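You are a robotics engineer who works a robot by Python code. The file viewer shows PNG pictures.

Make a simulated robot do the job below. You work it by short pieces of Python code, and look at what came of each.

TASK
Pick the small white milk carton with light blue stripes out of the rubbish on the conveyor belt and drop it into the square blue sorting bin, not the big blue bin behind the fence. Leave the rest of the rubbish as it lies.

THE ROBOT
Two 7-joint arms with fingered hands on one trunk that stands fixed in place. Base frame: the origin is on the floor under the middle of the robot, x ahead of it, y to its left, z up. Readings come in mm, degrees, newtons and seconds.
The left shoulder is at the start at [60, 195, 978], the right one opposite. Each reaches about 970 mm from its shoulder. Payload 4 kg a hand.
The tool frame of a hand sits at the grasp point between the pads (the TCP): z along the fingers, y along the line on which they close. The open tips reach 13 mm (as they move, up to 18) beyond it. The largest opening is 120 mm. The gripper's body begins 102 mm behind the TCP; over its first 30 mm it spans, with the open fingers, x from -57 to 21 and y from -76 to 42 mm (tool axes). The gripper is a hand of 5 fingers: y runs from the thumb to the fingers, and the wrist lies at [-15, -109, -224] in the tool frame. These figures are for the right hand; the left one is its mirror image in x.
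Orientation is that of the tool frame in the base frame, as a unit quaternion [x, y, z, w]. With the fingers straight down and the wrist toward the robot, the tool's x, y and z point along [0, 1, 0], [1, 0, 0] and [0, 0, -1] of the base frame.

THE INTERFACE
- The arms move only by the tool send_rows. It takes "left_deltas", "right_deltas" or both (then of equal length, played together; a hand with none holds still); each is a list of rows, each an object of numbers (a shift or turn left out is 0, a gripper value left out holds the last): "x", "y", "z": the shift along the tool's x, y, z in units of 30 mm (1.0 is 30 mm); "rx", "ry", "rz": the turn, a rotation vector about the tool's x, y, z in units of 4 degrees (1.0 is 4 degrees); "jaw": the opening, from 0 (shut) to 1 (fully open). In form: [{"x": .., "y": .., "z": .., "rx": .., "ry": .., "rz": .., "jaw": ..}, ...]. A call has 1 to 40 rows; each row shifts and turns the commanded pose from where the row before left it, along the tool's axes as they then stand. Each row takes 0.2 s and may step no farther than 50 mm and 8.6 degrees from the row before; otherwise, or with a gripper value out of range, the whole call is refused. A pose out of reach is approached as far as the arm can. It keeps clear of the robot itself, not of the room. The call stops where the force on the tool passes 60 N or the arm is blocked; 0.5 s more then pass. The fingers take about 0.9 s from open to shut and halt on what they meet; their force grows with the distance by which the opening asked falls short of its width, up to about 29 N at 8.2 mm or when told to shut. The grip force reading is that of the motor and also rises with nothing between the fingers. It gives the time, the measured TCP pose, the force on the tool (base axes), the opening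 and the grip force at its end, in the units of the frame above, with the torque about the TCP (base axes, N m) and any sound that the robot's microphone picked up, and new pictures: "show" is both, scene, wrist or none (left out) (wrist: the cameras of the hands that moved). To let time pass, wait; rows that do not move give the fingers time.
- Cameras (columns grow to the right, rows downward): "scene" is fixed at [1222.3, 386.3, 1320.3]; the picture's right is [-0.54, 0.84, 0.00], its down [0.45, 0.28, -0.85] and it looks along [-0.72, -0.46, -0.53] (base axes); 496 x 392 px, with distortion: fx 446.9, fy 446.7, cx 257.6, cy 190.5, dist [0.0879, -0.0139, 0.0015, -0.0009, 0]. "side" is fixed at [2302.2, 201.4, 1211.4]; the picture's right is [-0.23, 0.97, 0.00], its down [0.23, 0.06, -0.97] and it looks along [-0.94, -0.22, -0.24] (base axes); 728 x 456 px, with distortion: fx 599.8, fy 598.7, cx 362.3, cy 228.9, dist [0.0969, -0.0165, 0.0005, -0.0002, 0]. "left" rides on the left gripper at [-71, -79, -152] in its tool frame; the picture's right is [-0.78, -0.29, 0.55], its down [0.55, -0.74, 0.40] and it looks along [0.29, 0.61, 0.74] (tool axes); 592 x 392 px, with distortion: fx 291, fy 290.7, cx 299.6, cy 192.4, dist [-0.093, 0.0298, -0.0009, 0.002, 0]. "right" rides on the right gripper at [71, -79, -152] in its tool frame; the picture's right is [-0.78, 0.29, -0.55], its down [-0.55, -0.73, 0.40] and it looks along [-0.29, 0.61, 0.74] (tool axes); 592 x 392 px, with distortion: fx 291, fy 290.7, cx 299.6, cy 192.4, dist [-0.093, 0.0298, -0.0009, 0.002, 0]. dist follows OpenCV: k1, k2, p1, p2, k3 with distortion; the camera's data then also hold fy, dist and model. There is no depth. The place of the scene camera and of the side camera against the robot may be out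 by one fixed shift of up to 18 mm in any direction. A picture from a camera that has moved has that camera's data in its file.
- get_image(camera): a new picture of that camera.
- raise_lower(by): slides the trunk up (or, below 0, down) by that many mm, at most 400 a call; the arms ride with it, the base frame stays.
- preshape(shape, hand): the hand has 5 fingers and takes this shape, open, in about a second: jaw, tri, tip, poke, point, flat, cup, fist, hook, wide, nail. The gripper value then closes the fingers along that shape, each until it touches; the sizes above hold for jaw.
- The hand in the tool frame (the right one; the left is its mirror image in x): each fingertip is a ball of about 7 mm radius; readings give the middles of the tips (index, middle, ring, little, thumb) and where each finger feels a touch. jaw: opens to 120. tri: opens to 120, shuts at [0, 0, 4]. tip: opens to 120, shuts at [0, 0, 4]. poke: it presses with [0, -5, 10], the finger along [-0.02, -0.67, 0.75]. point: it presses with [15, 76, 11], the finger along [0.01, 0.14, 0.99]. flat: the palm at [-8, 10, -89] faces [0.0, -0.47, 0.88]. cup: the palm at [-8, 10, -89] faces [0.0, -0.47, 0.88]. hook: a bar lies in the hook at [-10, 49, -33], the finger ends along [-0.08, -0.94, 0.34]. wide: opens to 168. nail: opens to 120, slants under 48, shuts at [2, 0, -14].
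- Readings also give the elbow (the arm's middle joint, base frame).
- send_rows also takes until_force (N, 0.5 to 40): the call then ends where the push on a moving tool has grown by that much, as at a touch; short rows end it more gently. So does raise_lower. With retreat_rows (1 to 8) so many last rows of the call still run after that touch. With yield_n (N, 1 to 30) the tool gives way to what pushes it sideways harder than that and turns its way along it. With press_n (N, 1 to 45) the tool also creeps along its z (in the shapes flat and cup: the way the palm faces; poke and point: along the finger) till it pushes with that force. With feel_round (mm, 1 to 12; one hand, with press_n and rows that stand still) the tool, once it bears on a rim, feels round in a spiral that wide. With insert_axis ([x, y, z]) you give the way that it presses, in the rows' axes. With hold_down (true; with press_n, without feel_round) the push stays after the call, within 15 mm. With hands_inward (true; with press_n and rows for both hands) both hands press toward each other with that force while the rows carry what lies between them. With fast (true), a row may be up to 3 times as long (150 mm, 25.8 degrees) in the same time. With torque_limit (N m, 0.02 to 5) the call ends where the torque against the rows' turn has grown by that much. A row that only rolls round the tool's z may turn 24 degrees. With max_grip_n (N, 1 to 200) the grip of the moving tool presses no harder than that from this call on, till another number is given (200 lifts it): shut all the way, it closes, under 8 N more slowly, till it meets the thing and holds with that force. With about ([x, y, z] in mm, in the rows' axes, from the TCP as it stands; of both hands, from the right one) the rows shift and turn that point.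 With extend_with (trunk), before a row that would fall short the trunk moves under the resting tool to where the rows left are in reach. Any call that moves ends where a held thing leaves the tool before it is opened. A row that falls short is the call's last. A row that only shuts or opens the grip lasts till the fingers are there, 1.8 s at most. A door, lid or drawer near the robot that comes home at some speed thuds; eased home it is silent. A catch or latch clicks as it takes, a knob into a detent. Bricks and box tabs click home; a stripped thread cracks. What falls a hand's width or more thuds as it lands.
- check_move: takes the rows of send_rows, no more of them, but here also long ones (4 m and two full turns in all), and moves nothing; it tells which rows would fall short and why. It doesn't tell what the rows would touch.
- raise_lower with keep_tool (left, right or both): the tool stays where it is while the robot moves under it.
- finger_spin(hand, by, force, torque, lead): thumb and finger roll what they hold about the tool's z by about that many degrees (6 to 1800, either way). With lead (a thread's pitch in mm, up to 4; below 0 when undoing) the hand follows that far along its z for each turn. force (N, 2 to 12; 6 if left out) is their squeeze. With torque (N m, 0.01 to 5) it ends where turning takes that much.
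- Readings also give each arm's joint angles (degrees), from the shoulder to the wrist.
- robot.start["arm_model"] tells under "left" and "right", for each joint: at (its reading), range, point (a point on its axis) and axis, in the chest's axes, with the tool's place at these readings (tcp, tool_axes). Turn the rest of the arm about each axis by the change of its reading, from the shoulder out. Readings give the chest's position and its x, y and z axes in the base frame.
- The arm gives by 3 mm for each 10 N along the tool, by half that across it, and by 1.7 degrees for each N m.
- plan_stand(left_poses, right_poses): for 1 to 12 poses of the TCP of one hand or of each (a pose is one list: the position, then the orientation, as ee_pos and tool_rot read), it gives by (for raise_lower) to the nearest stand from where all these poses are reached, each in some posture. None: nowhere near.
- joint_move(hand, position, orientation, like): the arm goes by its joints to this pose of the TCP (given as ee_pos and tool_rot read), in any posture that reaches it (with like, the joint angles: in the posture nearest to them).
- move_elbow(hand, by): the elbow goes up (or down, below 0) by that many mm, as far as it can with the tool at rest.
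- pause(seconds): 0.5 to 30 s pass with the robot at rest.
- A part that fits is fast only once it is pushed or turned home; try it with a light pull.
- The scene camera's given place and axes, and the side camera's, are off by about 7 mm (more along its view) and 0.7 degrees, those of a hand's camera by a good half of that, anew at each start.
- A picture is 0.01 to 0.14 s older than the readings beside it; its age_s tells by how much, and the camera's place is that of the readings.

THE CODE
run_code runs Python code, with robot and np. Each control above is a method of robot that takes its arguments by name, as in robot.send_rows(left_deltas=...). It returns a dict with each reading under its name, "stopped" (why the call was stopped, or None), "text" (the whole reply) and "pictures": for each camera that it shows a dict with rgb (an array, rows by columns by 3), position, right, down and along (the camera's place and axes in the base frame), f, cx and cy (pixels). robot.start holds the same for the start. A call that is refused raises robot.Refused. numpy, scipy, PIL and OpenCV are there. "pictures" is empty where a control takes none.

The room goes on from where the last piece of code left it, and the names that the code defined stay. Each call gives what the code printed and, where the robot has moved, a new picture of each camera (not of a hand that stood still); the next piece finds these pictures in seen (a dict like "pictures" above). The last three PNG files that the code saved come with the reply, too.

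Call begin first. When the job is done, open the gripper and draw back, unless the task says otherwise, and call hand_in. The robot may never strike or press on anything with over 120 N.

Request:
begin()

```text
The code runs in /workdir/runs/start0.
clock: 0.0
left_ee_pos: [629.3, -27.0, 965.6]
left_tool_rot: [0.707, 0.707, 0.001, 0.0]
left_force: [0.8, -0.3, 0.2]
left_moment: [0.0, -0.02, -0.01]
left_grip_width: 119.7
left_grasp_force: 0.1
left_shape: jaw
left_fingertips: [[-5.6, 67.1, 4.8], [10.9, 67.3, 5.1], [28.4, 68.1, 0.2], [42.5, 68.5, -17.6], [-0.6, -66.8, 1.5]]
left_joint angles: [-74.5, 51.5, -61.0, 89.6, 14.3, 34.7, 19.0]
left_elbow: [167.6, 13.5, 1260.3]
right_ee_pos: [469.9, -488.8, 901.1]
right_tool_rot: [0.707, 0.707, 0.0, -0.002]
right_force: [0.8, 0.7, -0.5]
right_moment: [0.02, -0.01, 0.02]
right_grip_width: 119.7
right_grasp_force: 0.1
right_shape: jaw
right_fingertips: [[6.0, 67.2, 5.1], [-10.9, 67.0, 4.8], [-27.9, 68.4, 0.2], [-42.2, 68.8, -18.4], [0.0, -67.2, 1.7]]
right_joint angles: [26.5, 0.2, -2.3, 112.4, 6.5, 26.2, -40.3]
right_elbow: [94.6, -334.8, 1301.6]
trunk travel left (down, up): [-400.0, 190.0]
chest position: [1.3, -1.1, 978.1]
chest axes: [[1.0, -0.0002, -0.0015], [0.0002, 1.0, 0.0015], [0.0015, -0.0015, 1.0]]
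at 0 s; pictures: scene, right, left, side
```

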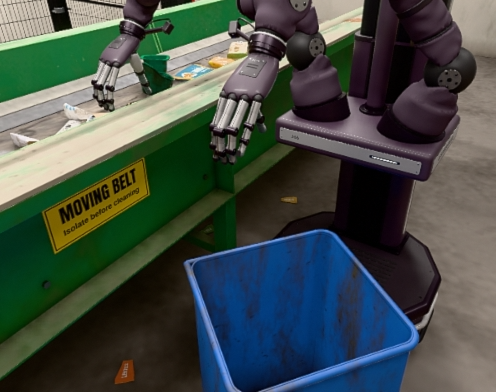

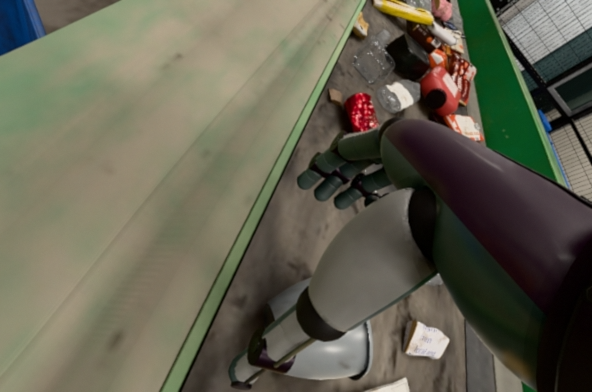

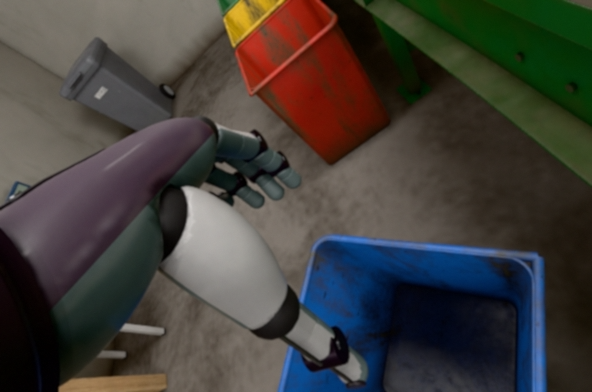

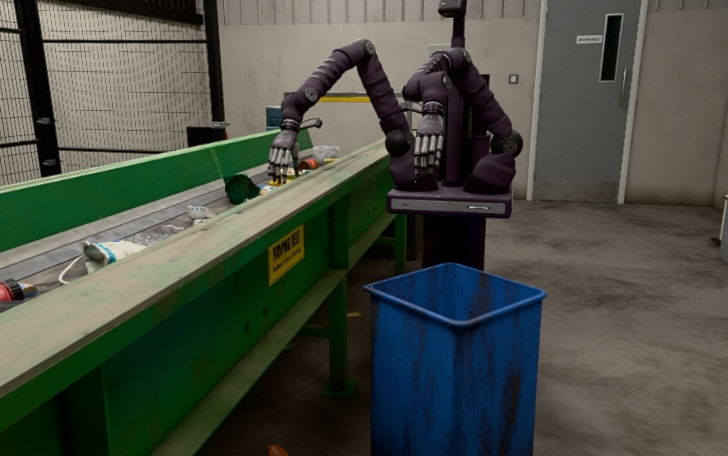

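```python
from PIL import Image
import cv2
print(robot.start.keys())
for k,v in robot.start['pictures'].items():
    print(k,{a:(b if a!='rgb' else b.shape) for a,b in v.items()})
def save(p,name,s=2,box=None):
    im=Image.fromarray(np.asarray(p['rgb']).astype(np.uint8))
    if box: im=im.crop(box)
    im=im.resize((int(im.width*s),int(im.height*s)),Image.LANCZOS); im.save(name)
P=robot.start['pictures']
save(P['scene'],'a.png',4,(0,0,280,200)); save(P['side'],'b.png',3.5,(0,120,380,330)); save(P['right'],'c.png',2.5)
print(robot.start['arm_model'])
```

```text
dict_keys(['stopped', 'text', 'clock', 'left_ee_pos', 'left_tool_rot', 'left_force', 'left_moment', 'left_grip_width', 'left_grasp_force', 'left_shape', 'left_fingertips', 'left_joint angles', 'left_elbow', 'right_ee_pos', 'right_tool_rot', 'right_force', 'right_moment', 'right_grip_width', 'right_grasp_force', 'right_shape', 'right_fingertips', 'right_joint angles', 'right_elbow', 'trunk travel left (down, up)', 'chest position', 'chest axes', 'pictures', 'arm_model'])
scene {'position': array([1222.3,  386.3, 1320.3]), 'right': array([-0.5376,  0.8432,  0.    ]), 'down': array([ 0.4467,  0.2848, -0.8481]), 'along': array([-0.7151, -0.456 , -0.5298]), 'f': 446.9, 'cx': 257.6, 'cy': 190.5, 'fy': 446.7, 'dist': array([ 0.0879, -0.0139,  0.0015, -0.0009,  0.    ]), 'model': 'radial', 'age_s': 0.056, 'rgb': (392, 496, 3)}
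right {'position': array([ 389.9, -418.2, 1053. ]), 'right': array([ 0.2911, -0.7857,  0.5459]), 'down': array([-0.7359, -0.5486, -0.397 ]), 'along': array([ 0.6114, -0.2861, -0.7379]), 'f': 291.0, 'cx': 299.6, 'cy': 192.4, 'fy': 290.7, 'dist': array([-0.093 ,  0.0298, -0.0009,  0.002 ,  0.    ]), 'model': 'radial', 'age_s': 0.042, 'rgb': (392, 592, 3)}
left {'position': array([ 551.8,  -96.6, 1117.8]), 'right': array([-0.2928, -0.7841, -0.5472]), 'down': array([-0.7341,  0.551 , -0.3967]), 'along': array([ 0.6125,  0.2856, -0.7371]), 'f': 291.0, 'cx': 299.6, 'cy': 192.4, 'fy': 290.7, 'dist': array([-0.093 ,  0.0298, -0.0009,  0.002 ,  0.    ]), 'model': 'radial', 'age_s': 0.056, 'rgb': (392, 592, 3)}
side {'position': array([2302.2,  201.4, 1211.4]), 'right': array([-0.2306,  0.973 ,  0.    ]), 'down': array([ 0.2344,  0.0556, -0.9705]), 'along': array([-0.9444, -0.2238, -0.2409]), 'f': 599.8, 'cx': 362.3, 'cy': 228.9, 'fy': 598.7, 'dist': array([ 0.0969, -0.0165,  0.0005, -0.0002,  0.    ]), 'model': 'radial', 'age_s': 0.036, 'rgb': (456, 728, 3)}
{'left': {'at': [-74.46, 51.46, -60.98, 89.58, 14.33, 34.75, 19.02], 'range': [[-129.0, 129.0], [-84.0, 118.0], [-147.0, 147.0], [2.0, 147.0], [-164.0, 164.0], [-115.0, 115.0], [-172.0, 172.0]], 'point': [[58.8, 138.9, -156.0], [58.6, 196.1, 0.1], [80.6, 144.0, 89.4], [166.8, 15.5, 285.0], [279.2, -24.3, 279.7], [518.7, -8.1, 213.1], [560.9, -8.3, 157.3]], 'axis': [[-0.0014, 0.3443, 0.9389], [0.9636, 0.2516, -0.0909], [-0.2084, 0.493, -0.8447], [0.3208, 0.8503, 0.4172], [-0.9254, 0.1877, 0.3292], [0.2609, 0.9456, 0.1945], [-0.6038, 0.0027, 0.7971]], 'slides': [False, False, False, False, False, False, False], 'tcp': [627.8, -23.8, -10.2], 'tool_axes': [[0.0012, 1.0, -0.0024], [1.0, -0.0012, 0.0025], [0.0025, -0.0024, -1.0]]},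 'right': {'at': [26.46, 0.15, -2.35, 112.41, 6.5, 26.23, -40.34], 'range': [[-129.0, 129.0], [-84.0, 118.0], [-147.0, 147.0], [2.0, 147.0], [-164.0, 164.0], [-115.0, 115.0], [-172.0, 172.0]], 'point': [[58.8, -136.4, -155.5], [58.6, -193.2, 0.7], [58.7, -229.4, 100.0], [92.0, -330.9, 325.4], [196.3, -381.8, 297.8], [357.6, -500.4, 149.6], [399.8, -500.5, 93.7]], 'axis': [[0.0014, 0.3415, -0.9399], [0.4451, 0.8414, 0.3064], [0.0011, -0.3426, 0.9395], [0.4814, 0.8236, 0.2998], [0.8099, -0.2872, -0.5115], [0.5163, 0.763, 0.3891], [0.6034, -0.0016, -0.7975]], 'slides': [False, False, False, False, False, False, False], 'tcp': [466.6, -485.9, -73.9], 'tool_axes': [[0.0001, 1.0, -0.0019], [1.0, -0.0001, 0.0019], [0.0019, -0.0019, -1.0]]}}
at 0 s; pictures: a.png, b.png, c.png
```

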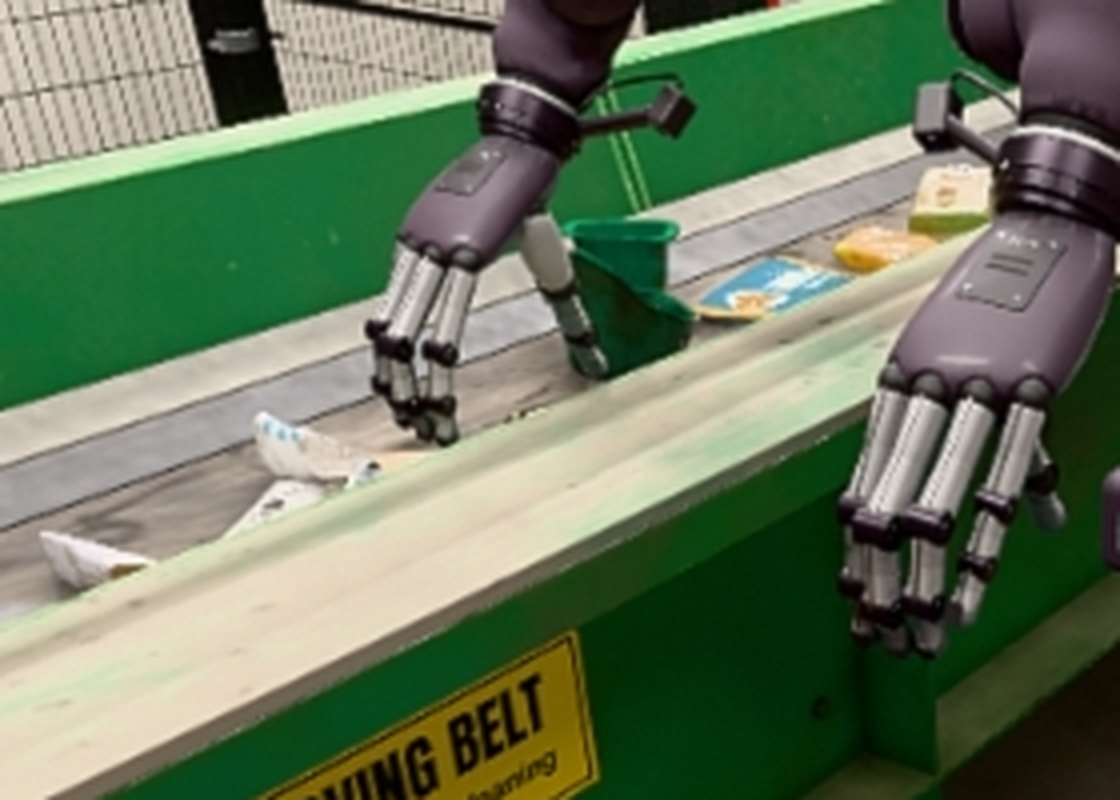

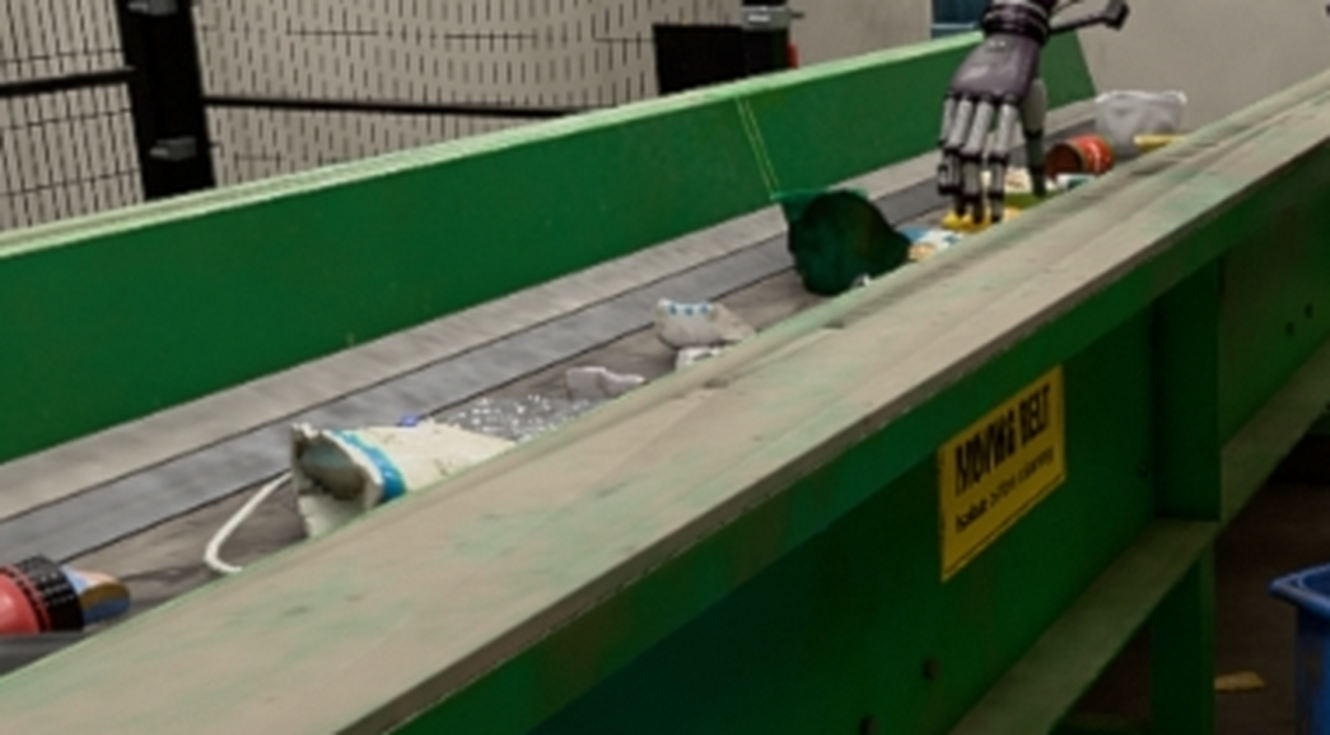

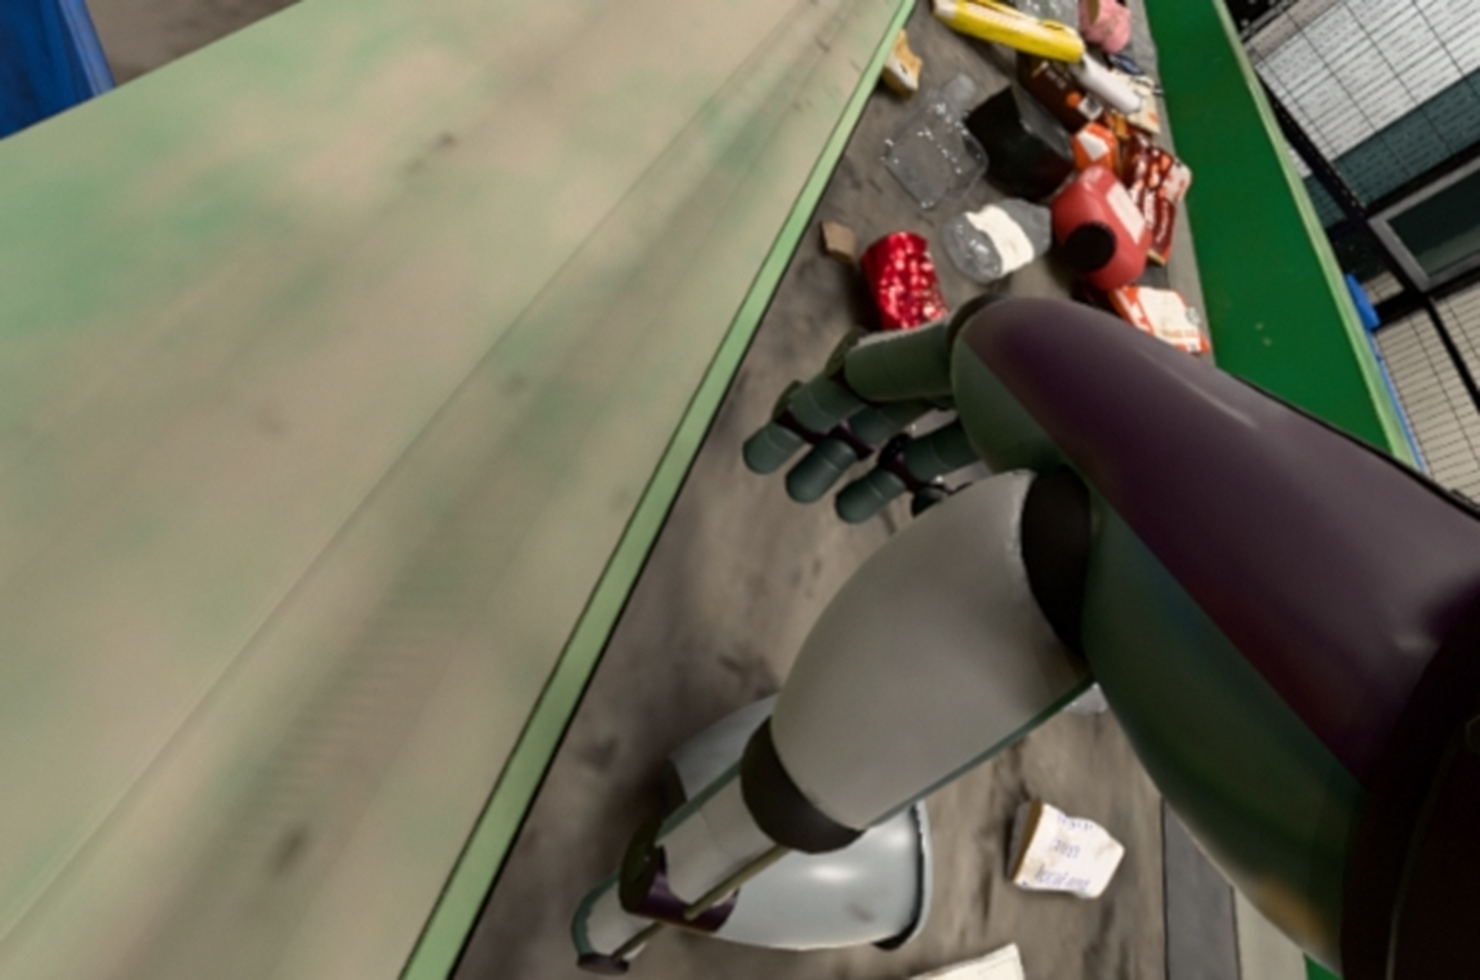

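```python
r=robot.pause(seconds=0.5)
print(r['clock'])
Q={}
for c in ['right','scene','side']:
    g=robot.get_image(camera=c)
    print(g.keys(), g.get('clock'))
    Q[c]=g['pictures'][c]
    d=np.abs(Q[c]['rgb'].astype(int)-P[c]['rgb'].astype(int)).sum(2)
    print(c,(d>60).sum())
save(Q['scene'],'a.png',4,(0,0,280,200)); save(Q['side'],'b.png',3.5,(0,120,380,330)); save(Q['right'],'c.png',2.5)
```

```text
0.5
dict_keys(['stopped', 'text', 'taken', 'pictures']) None
right 2929
dict_keys(['stopped', 'text', 'taken', 'pictures']) None
scene 456
dict_keys(['stopped', 'text', 'taken', 'pictures']) None
side 46
at 1 s; pictures: scene, side, a.png, b.png, c.png
```

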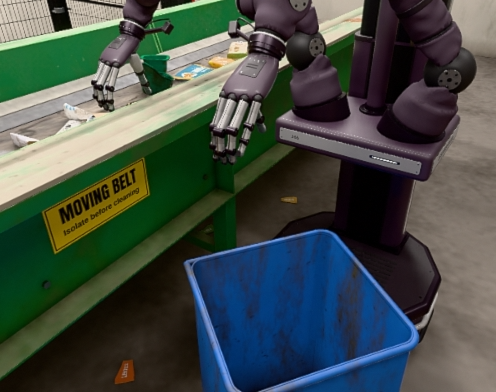

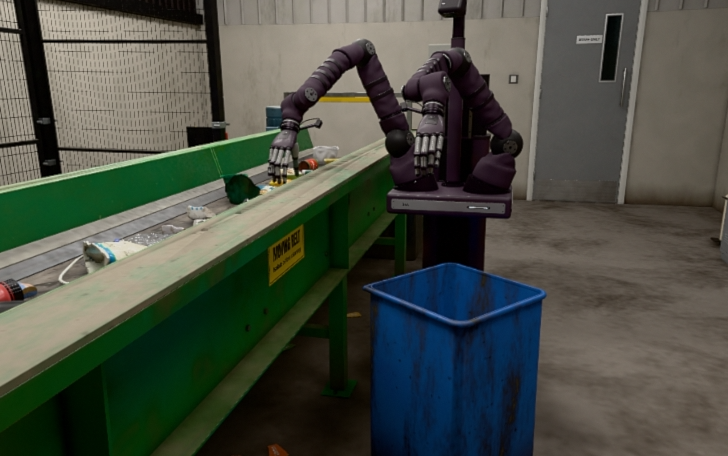

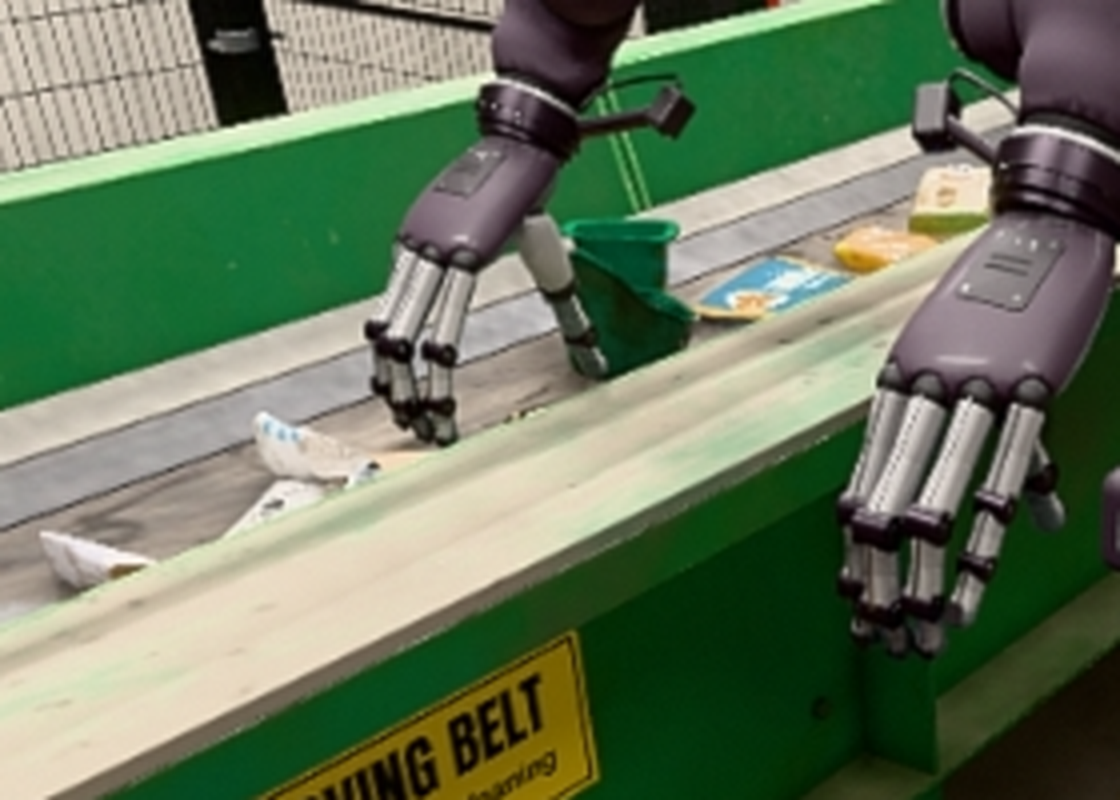

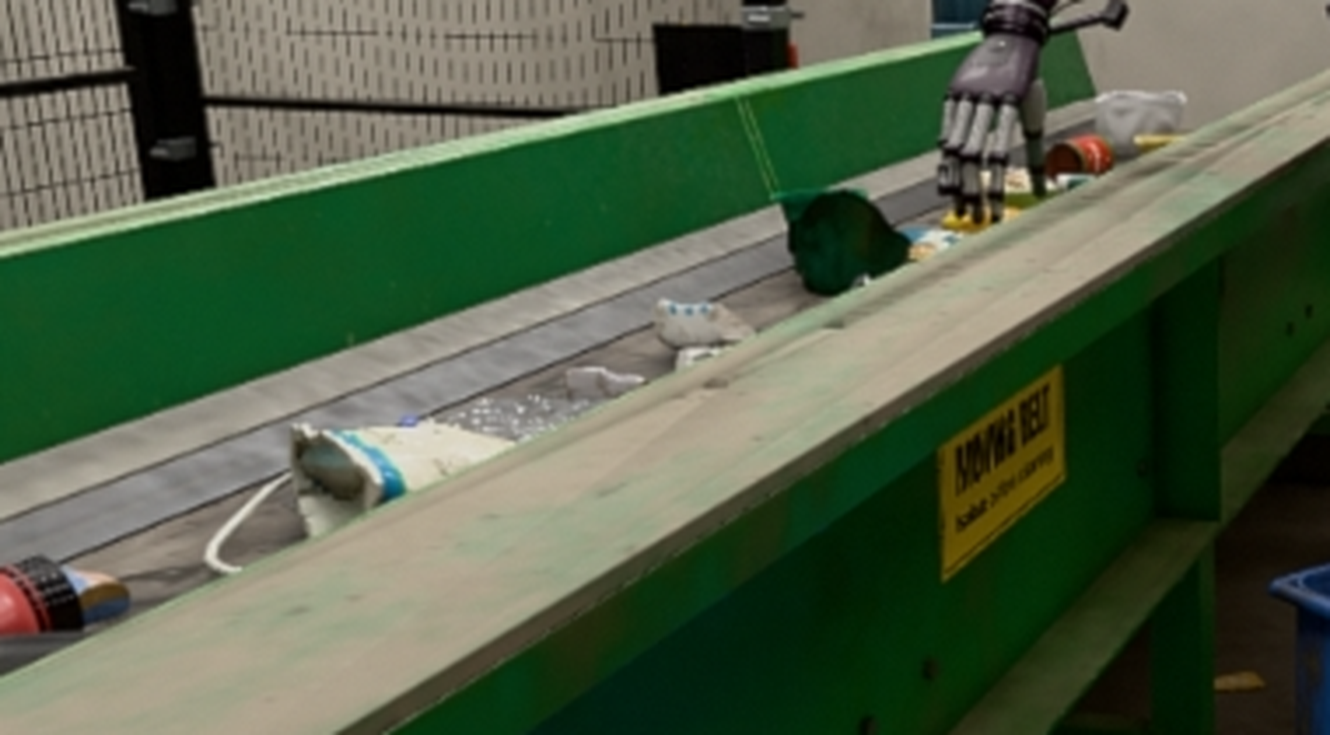

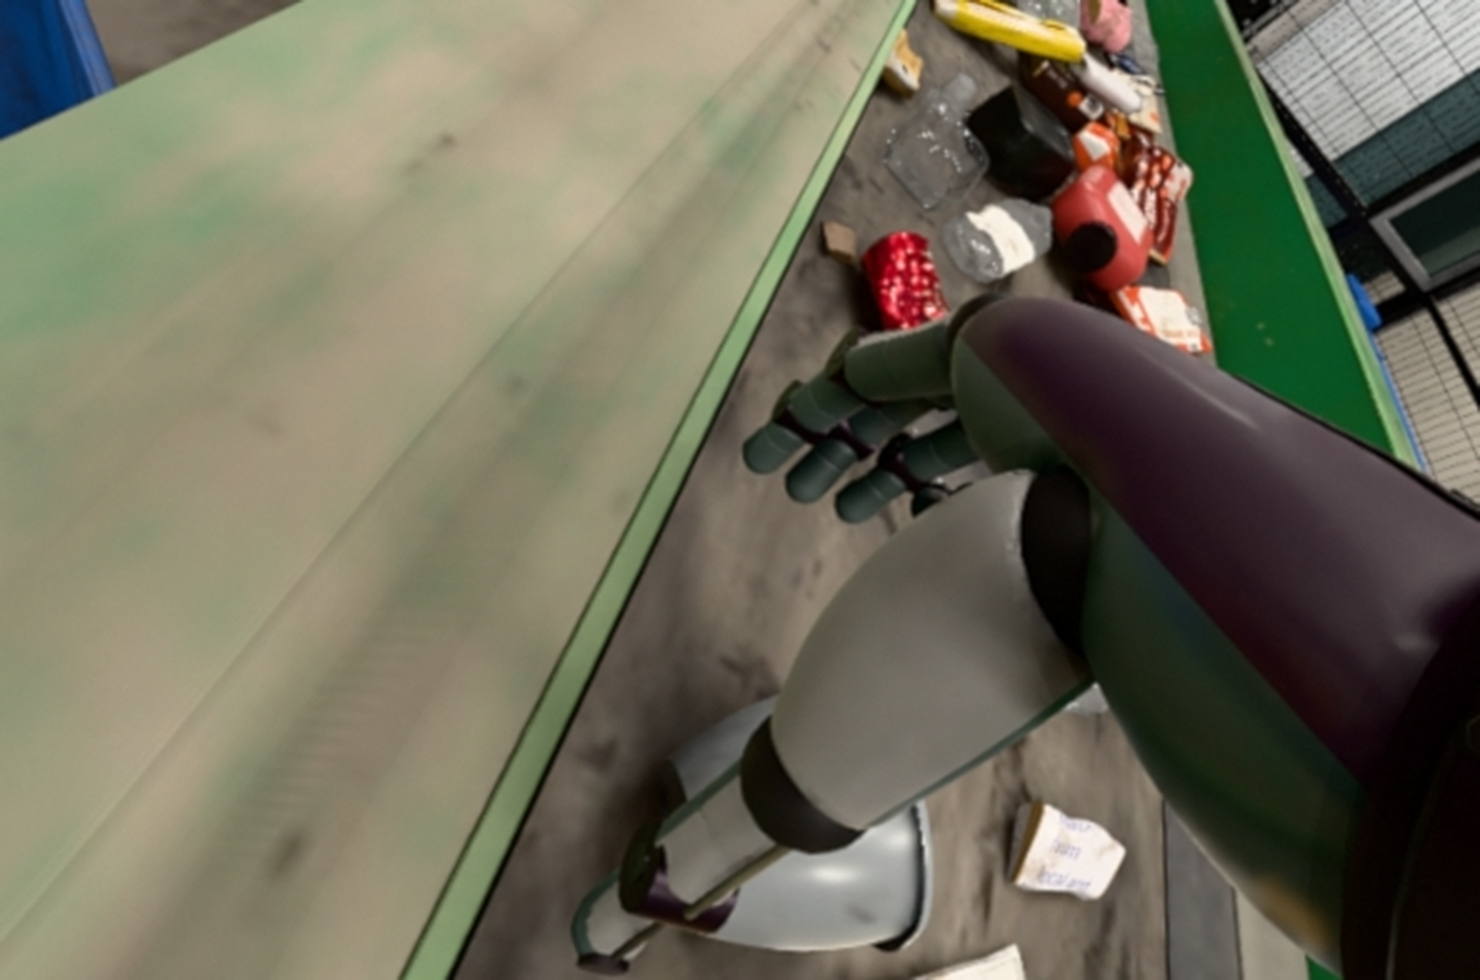

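```python
from scipy.spatial.transform import Rotation as R, Slerp
def K(p): return np.array([[p['f'],0,p['cx']],[0,p.get('fy',p['f']),p['cy']],[0,0,1.]])
def ray(p,u,v):
    n=cv2.undistortPointsIter(np.array([[[u,v]]],float),K(p),np.array(p['dist'],float),None,None,(3,100,1e-9))[0,0]
    d=n[0]*np.array(p['right'])+n[1]*np.array(p['down'])+np.array(p['along'])
    return np.array(p['position'],float),d/np.linalg.norm(d)
def proj(p,X):
    X=np.atleast_2d(np.array(X,float))-p['position']
    C=np.stack([X@p['right'],X@p['down'],X@p['along']],1)
    return cv2.projectPoints(C,np.zeros(3),np.zeros(3),K(p),np.array(p['dist'],float))[0][:,0]
def tri(*obs):
    A=np.zeros((3,3));b=np.zeros(3);rs=[]
    for p,u,v in obs:
        o,d=ray(p,u,v);M=np.eye(3)-np.outer(d,d);A+=M;b+=M@o;rs.append((o,M))
    X=np.linalg.solve(A,b)
    return X.round(1),[round(float(np.linalg.norm(M@(X-o))),1) for o,M in rs]
def onz(p,u,v,z):
    o,d=ray(p,u,v);return (o+d*(z-o[2])/d[2]).round(1)
sc,sd=P['scene'],P['side']
print('cand tip',tri((sc,262/4,412/4),(sd,660/3.5,120+300/3.5)))
print('paper',tri((sc,42/4,533/4),(sd,568/3.5,120+370/3.5)))
print('bin corners')
print(tri((sc,185,262),(sd,364,287)))
print(tri((sc,329,230),(sd,452,263)))
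print(tri((sc,418,338),(sd,546,292)))
print(onz(sd,463,325,680))
print('sign',tri((sc,577/4,630/4),(sd,1060/3.5,120+365/3.5)))
for z in (700,750,800): print(z,onz(P['right'],427,340,z),onz(P['right'],361,110,z))
print('paper tri',tri((sc,42/4,533/4),(sd,568/3.5,120+370/3.5),(P['right'],1125/2.5,850/2.5)))
```

```text
cand tip (array([ 366.6, -903. ,  770.9]), [3.9, 3.9])
paper (array([ 574.9, -883.4,  747. ]), [4.3, 4.3])
bin corners
(array([ 627.6, -193.9,  606.8]), [5.2, 5.2])
(array([331.4,  43.2, 609.9]), [4.9, 4.9])
(array([550.8, 332.5, 607.6]), [5.6, 5.6])
[1032.9  131.   680. ]
sign (array([ 494.7, -429.4,  759.7]), [6.2, 6.2])
700 [ 569.  -888.4  700. ] [1004.1 -624.1  700. ]
750 [ 543.6 -821.8  750. ] [ 917.1 -594.9  750. ]
800 [ 518.3 -755.2  800. ] [ 830.1 -565.8  800. ]
paper tri (array([ 569.1, -889.1,  744.6]), [5.0, 4.8, 1.4])
at 1 s; pictures: none, as the robot has not moved
```

```python
last=r
def pose(h='right'):
    return np.array(last[h+'_ee_pos'],float),R.from_quat(last[h+'_tool_rot'])
def mkrows(p0,R0,p1,R1,step=30,dstep=6,jaw=None):
    p1=np.array(p1,float)
    ang=np.degrees((R0.inv()*R1).magnitude())
    n=max(1,int(np.ceil(max(np.linalg.norm(p1-p0)/step,ang/dstep))))
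    rv=(R0.inv()*R1).as_rotvec()/n
    rows=[];Rc=R0
    for i in range(n):
        d=Rc.inv().apply((p1-p0)/n)/30; q=np.degrees(rv)/4
        row=dict(x=float(d[0]),y=float(d[1]),z=float(d[2]),rx=float(q[0]),ry=float(q[1]),rz=float(q[2]))
        if jaw is not None: row['jaw']=jaw
        rows.append(row);Rc=Rc*R.from_rotvec(rv)
    return rows
def rep(r,h='right'):
    print('t',r['clock'],'stopped',r['stopped'],'pos',r[h+'_ee_pos'],'rot',r[h+'_tool_rot'],'F',r[h+'_force'],'w',r[h+'_grip_width'],'gf',r[h+'_grasp_force'],'elbow',r[h+'_elbow'],'j',r[h+'_joint angles'],'chest',r['chest position'])
def go(p1,R1=None,h='right',step=30,dstep=6,jaw=None,check=False,**kw):
    global last
    p0,R0=pose(h)
    if R1 is None:R1=R0
    rows=mkrows(p0,R0,p1,R1,step,dstep,jaw)
    if check:
        c=robot.check_move(**{h+'_deltas':rows[:40]});print(c['text']);return c
    while rows:
        last=robot.send_rows(**{h+'_deltas':rows[:40]},**kw);rows=rows[40:]
        if last['stopped']:break
    rep(last,h);return last
Rd=R.from_matrix(np.array([[0,1,0],[1,0,0],[0,0,-1.]]).T)
def yaw(a): return R.from_euler('z',a,degrees=True)*Rd
def shot(c='right'):
    return robot.get_image(camera=c)['pictures'][c]
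go([470,-489,1060],Rd,check=True)
go([470,-489,1060],Rd)
print(last['text'])
A1=shot();save(A1,'a.png',2.5)
```

```text
every row is in reach
right fingertips at the last pose, as now bent (base frame): [[535.0, -483.0, 1056.0], [535.0, -500.0, 1056.0], [536.0, -517.0, 1061.0], [537.0, -532.0, 1079.0], [401.0, -489.0, 1059.0]]
t 3.1 stopped None pos [466.6, -489.2, 1060.2] rot [0.708, 0.706, -0.001, 0.004] F [-0.5, 0.1, -1.0] w 119.8 gf 0.1 elbow [51.8, -310.2, 1314.1] j [23.0, -8.0, 1.8, 98.1, -2.8, 48.2, -27.0] chest [1.2, -1.0, 978.1]
clock: 3.1
left_ee_pos: [628.9, -26.9, 965.6]
left_tool_rot: [0.707, 0.707, 0.001, -0.001]
left_force: [0.6, -0.2, -0.2]
left_moment: [0.01, 0.03, 0.01]
left_grip_width: 119.7
left_grasp_force: 0.0
left_shape: jaw
left_fingertips: [[-5.6, 67.1, 4.8], [10.9, 67.3, 5.1], [28.4, 68.1, 0.2], [42.5, 68.5, -17.6], [-0.6, -66.8, 1.5]]
left_joint angles: [-74.5, 51.5, -61.0, 89.5, 14.3, 34.8, 19.0]
left_elbow: [170.4, 12.8, 1260.1]
right_ee_pos: [466.6, -489.2, 1060.2]
right_tool_rot: [0.708, 0.706, -0.001, 0.004]
right_force: [-0.5, 0.1, -1.0]
right_moment: [0.0, -0.01, 0.01]
right_grip_width: 119.8
right_grasp_force: 0.1
right_shape: jaw
right_fingertips: [[6.0, 67.2, 5.1], [-10.9, 67.0, 4.8], [-27.9, 68.4, 0.2], [-42.2, 68.8, -18.4], [0.0, -67.2, 1.7]]
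right_joint angles: [23.0, -8.0, 1.8, 98.1, -2.8, 48.2, -27.0]
right_elbow: [51.8, -310.2, 1314.1]
right joints allow a turn about the tool's z of: [150.0, -90.0]
trunk travel left (down, up): [-400.0, 190.0]
chest position: [1.2, -1.0, 978.1]
chest axes: [[1.0, 0.0, -0.0013], [0.0, 1.0, 0.0014], [0.0013, -0.0014, 1.0]]
at 3 s; pictures: scene, right, side, a.png
```

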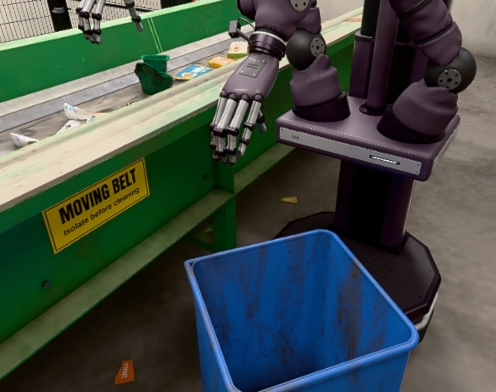

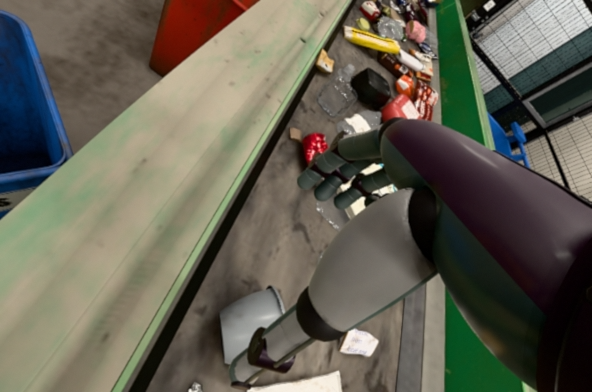

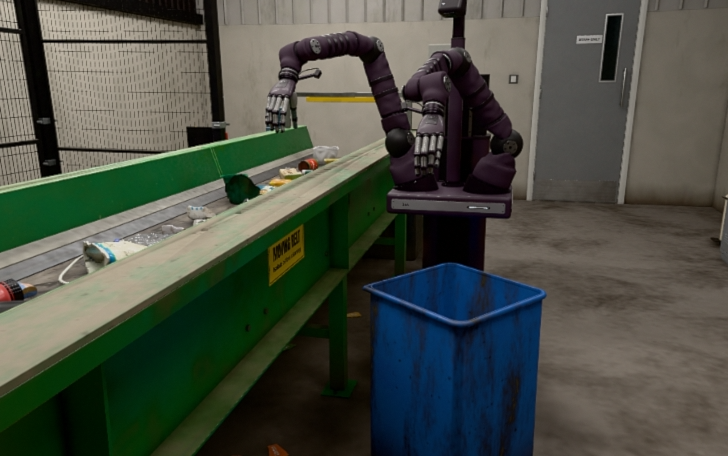

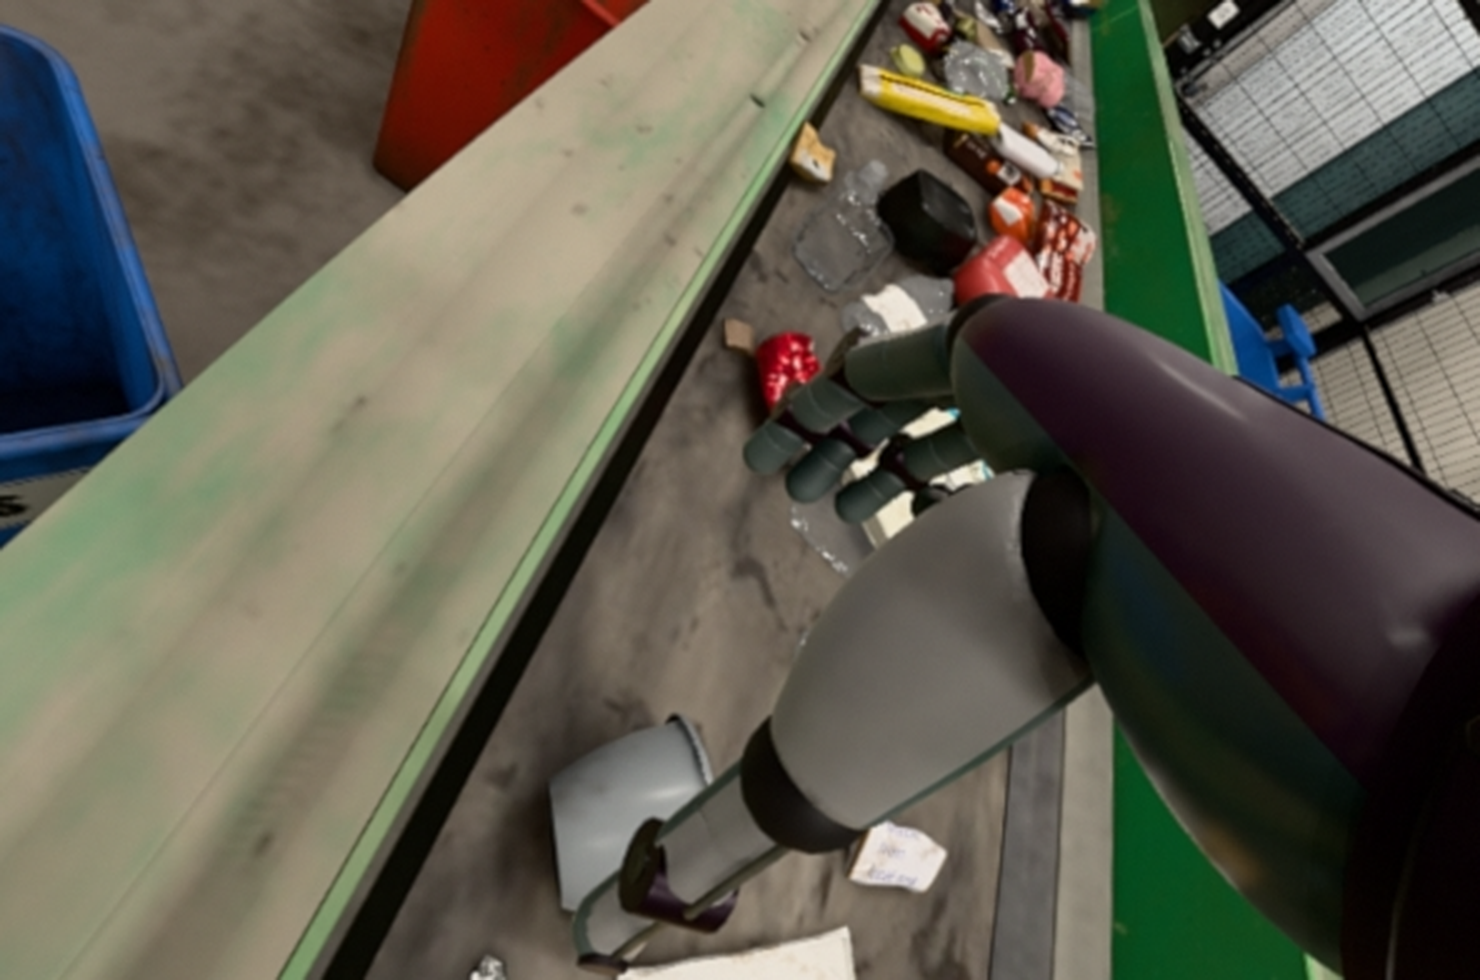

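```python
c=go([330,-650,1080],yaw(-75),check=True)
if 'every row is in reach' in c['text']:
    go([330,-650,1080],yaw(-75))
    A2=shot();save(A2,'a.png',2.5)
```

```text
every row is in reach
right fingertips at the last pose, as now bent (base frame): [[355.0, -713.0, 1075.0], [339.0, -717.0, 1075.0], [323.0, -723.0, 1080.0], [309.0, -728.0, 1098.0], [315.0, -585.0, 1079.0]]
t 6.3 stopped None pos [333.0, -651.3, 1079.1] rot [0.991, 0.132, 0.001, -0.002] F [-0.4, 0.6, 0.3] w 119.8 gf 0.1 elbow [41.6, -282.7, 1321.1] j [50.4, -12.6, 11.8, 103.2, -42.1, 49.8, 51.4] chest [1.0, -1.1, 978.1]
at 6 s; pictures: scene, right, side, a.png
```

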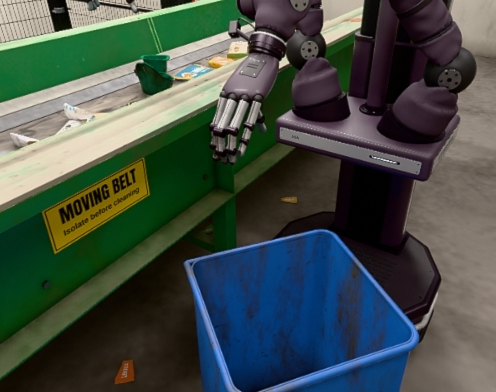

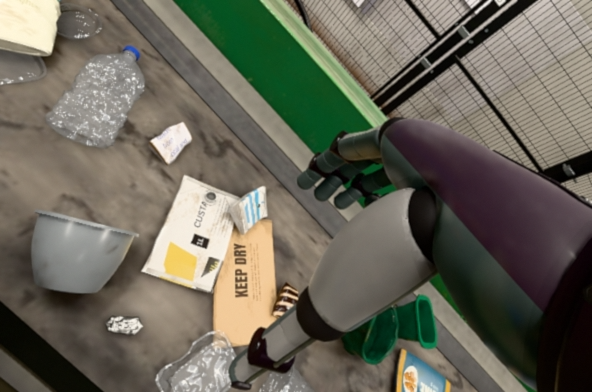

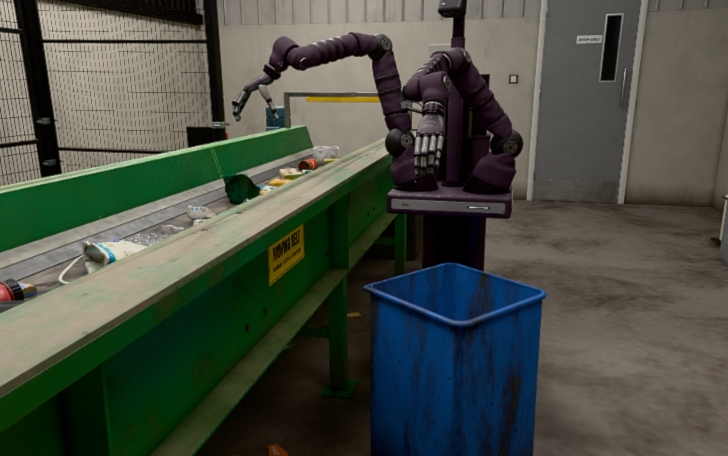

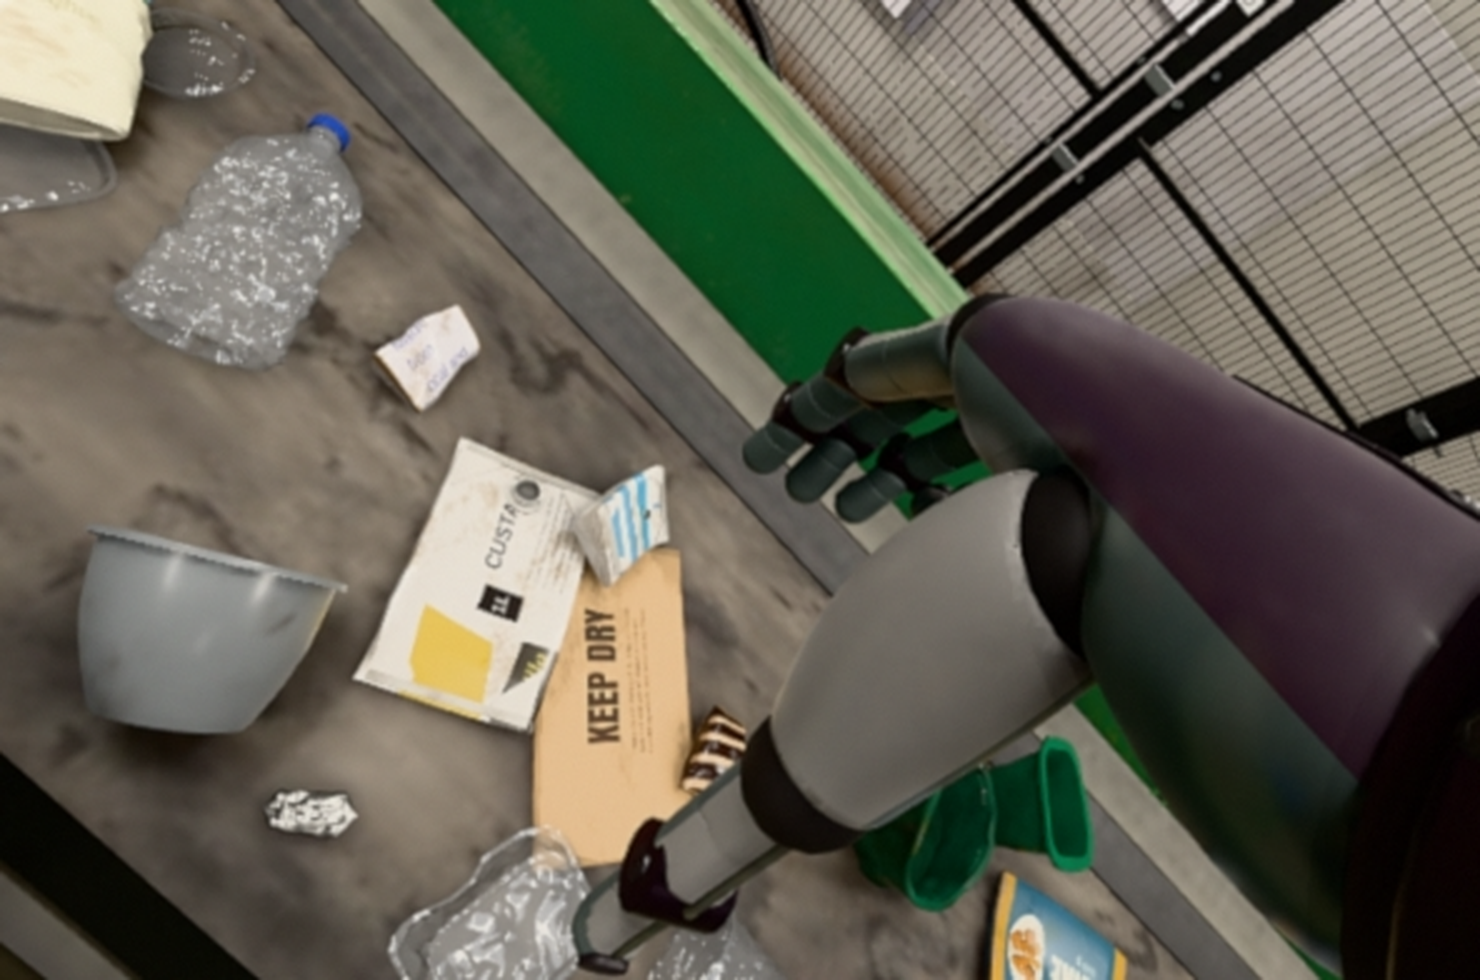

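```python
print('tip',tri((sc,262/4,412/4),(sd,660/3.5,120+300/3.5),(A2,661/2.5,466/2.5)))
print('custard corner',tri((A1,848/2.5,928/2.5),(A2,462/2.5,437/2.5),(P['right'],1017/2.5,944/2.5)))
print('foil',tri((A1,488/2.5,965/2.5),(A2,280/2.5,805/2.5)))
print(A2['position'])
c=go([400,-740,980],yaw(-85),check=True)
if 'every row is in reach' in c['text']:
    go([400,-740,980],yaw(-85))
    A3=shot();save(A3,'a.png',2.5)
```

```text
tip (array([ 366.3, -906.8,  771.8]), [2.0, 6.8, 5.9])
custard corner (array([ 494.5, -844.4,  698. ]), [1.2, 0.5, 0.9])
foil (array([ 383.7, -584.1,  678.8]), [1.3, 1.3])
[ 379.5 -557.3 1233.1]
every row is in reach
right fingertips at the last pose, as now bent (base frame): [[410.0, -805.0, 976.0], [393.0, -806.0, 976.0], [377.0, -809.0, 981.0], [362.0, -811.0, 999.0], [393.0, -672.0, 979.0]]
t 7.9 stopped None pos [397.0, -740.5, 981.2] rot [0.999, 0.045, -0.004, 0.0] F [-0.2, -0.1, 0.3] w 119.8 gf 0.0 elbow [121.3, -372.6, 1278.4] j [51.8, 8.5, 11.0, 92.6, -56.7, 47.5, 70.9] chest [1.3, -1.4, 978.1]
at 8 s; pictures: scene, right, side, a.png
```

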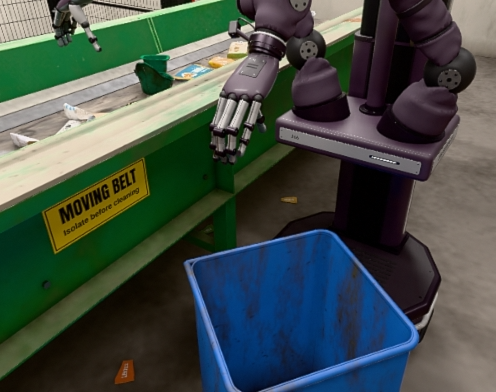

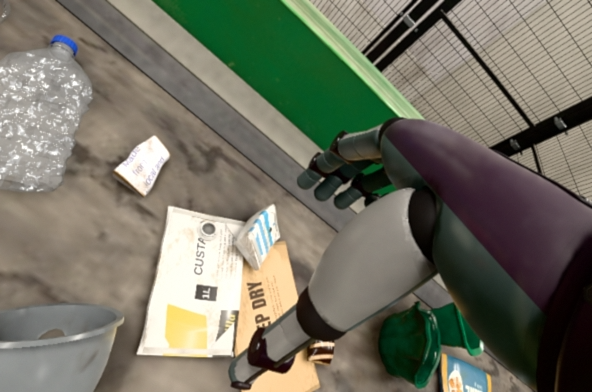

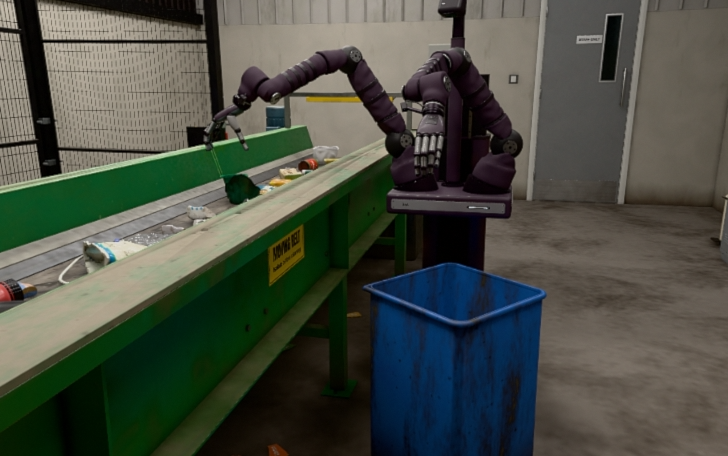

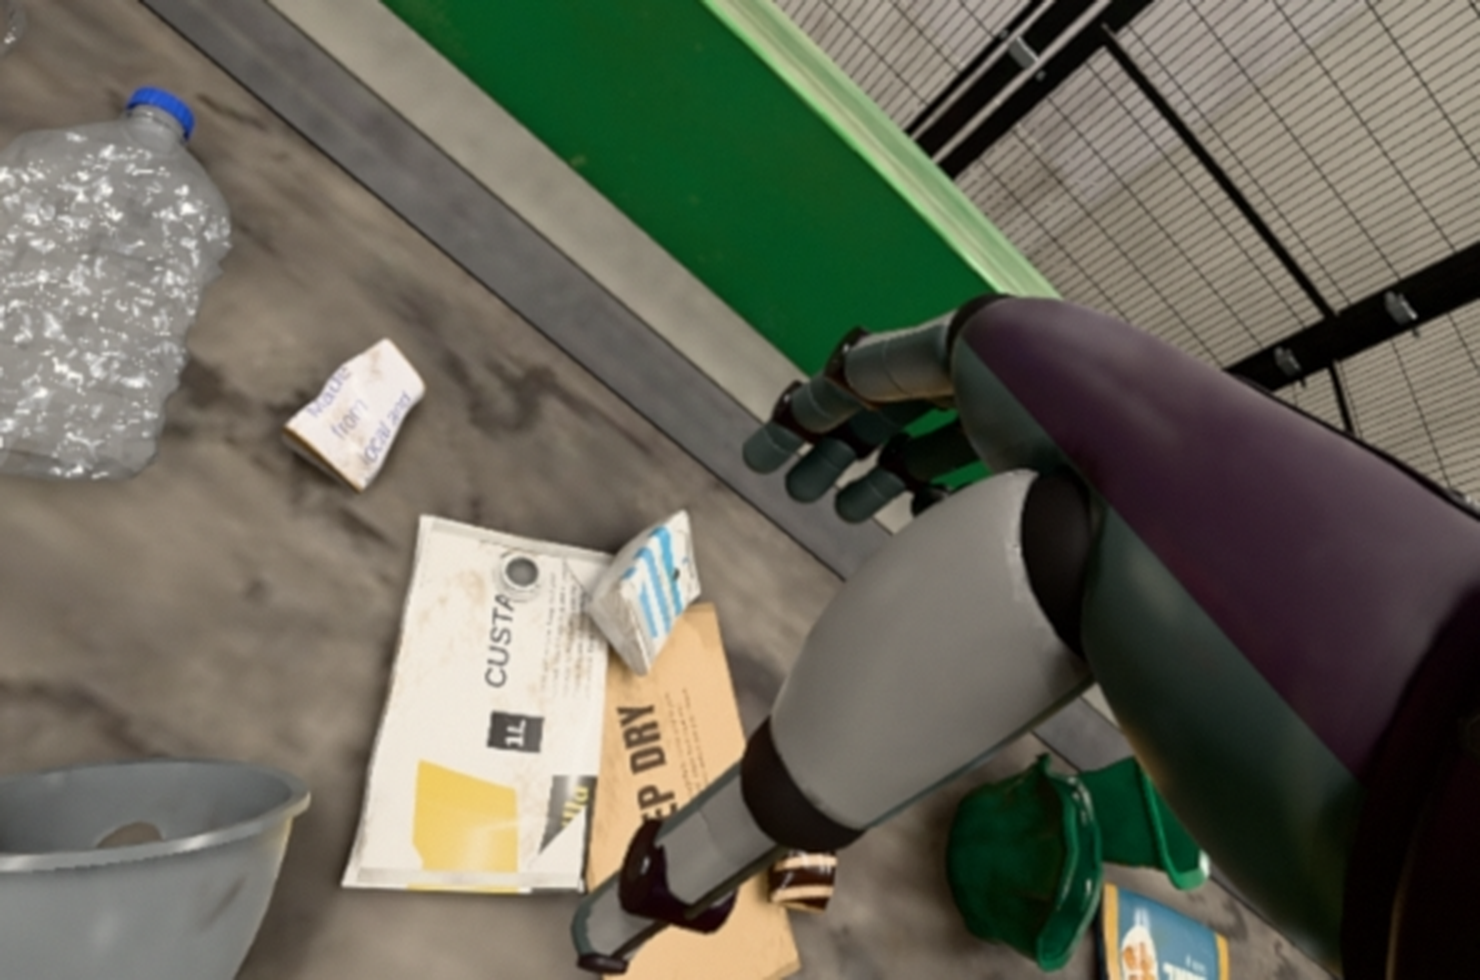

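```python
C0=np.array([362,-880,740.])
def crop(p,name,half=60,s=8,X=None):
    u,v=proj(p,C0 if X is None else X)[0]; b=(int(u)-half,int(v)-half,int(u)+half,int(v)+half)
    save(p,name,s,b);print(name,'box',b,'scale',s);return b
crop(A3,'b.png')
c=go([340,-840,870],yaw(-85),check=True)
if 'every row is in reach' in c['text']:
    go([340,-840,870],yaw(-85))
    A4=shot();save(A4,'a.png',2.5);crop(A4,'c.png')
```

```text
b.png box (201, 171, 321, 291) scale 8
every row is in reach
right fingertips at the last pose, as now bent (base frame): [[353.0, -904.0, 865.0], [336.0, -906.0, 865.0], [319.0, -908.0, 869.0], [305.0, -910.0, 887.0], [336.0, -771.0, 868.0]]
t 9.7 stopped None pos [340.9, -838.5, 869.1] rot [0.999, 0.04, 0.002, 0.0] F [-0.1, 0.4, -0.2] w 119.8 gf 0.1 elbow [137.6, -435.6, 1225.9] j [63.2, 20.9, 7.8, 87.3, -59.0, 31.8, 68.3] chest [1.3, -1.6, 978.2]
c.png box (166, 181, 286, 301) scale 8
at 10 s; pictures: scene, right, side, b.png, a.png, c.png
```

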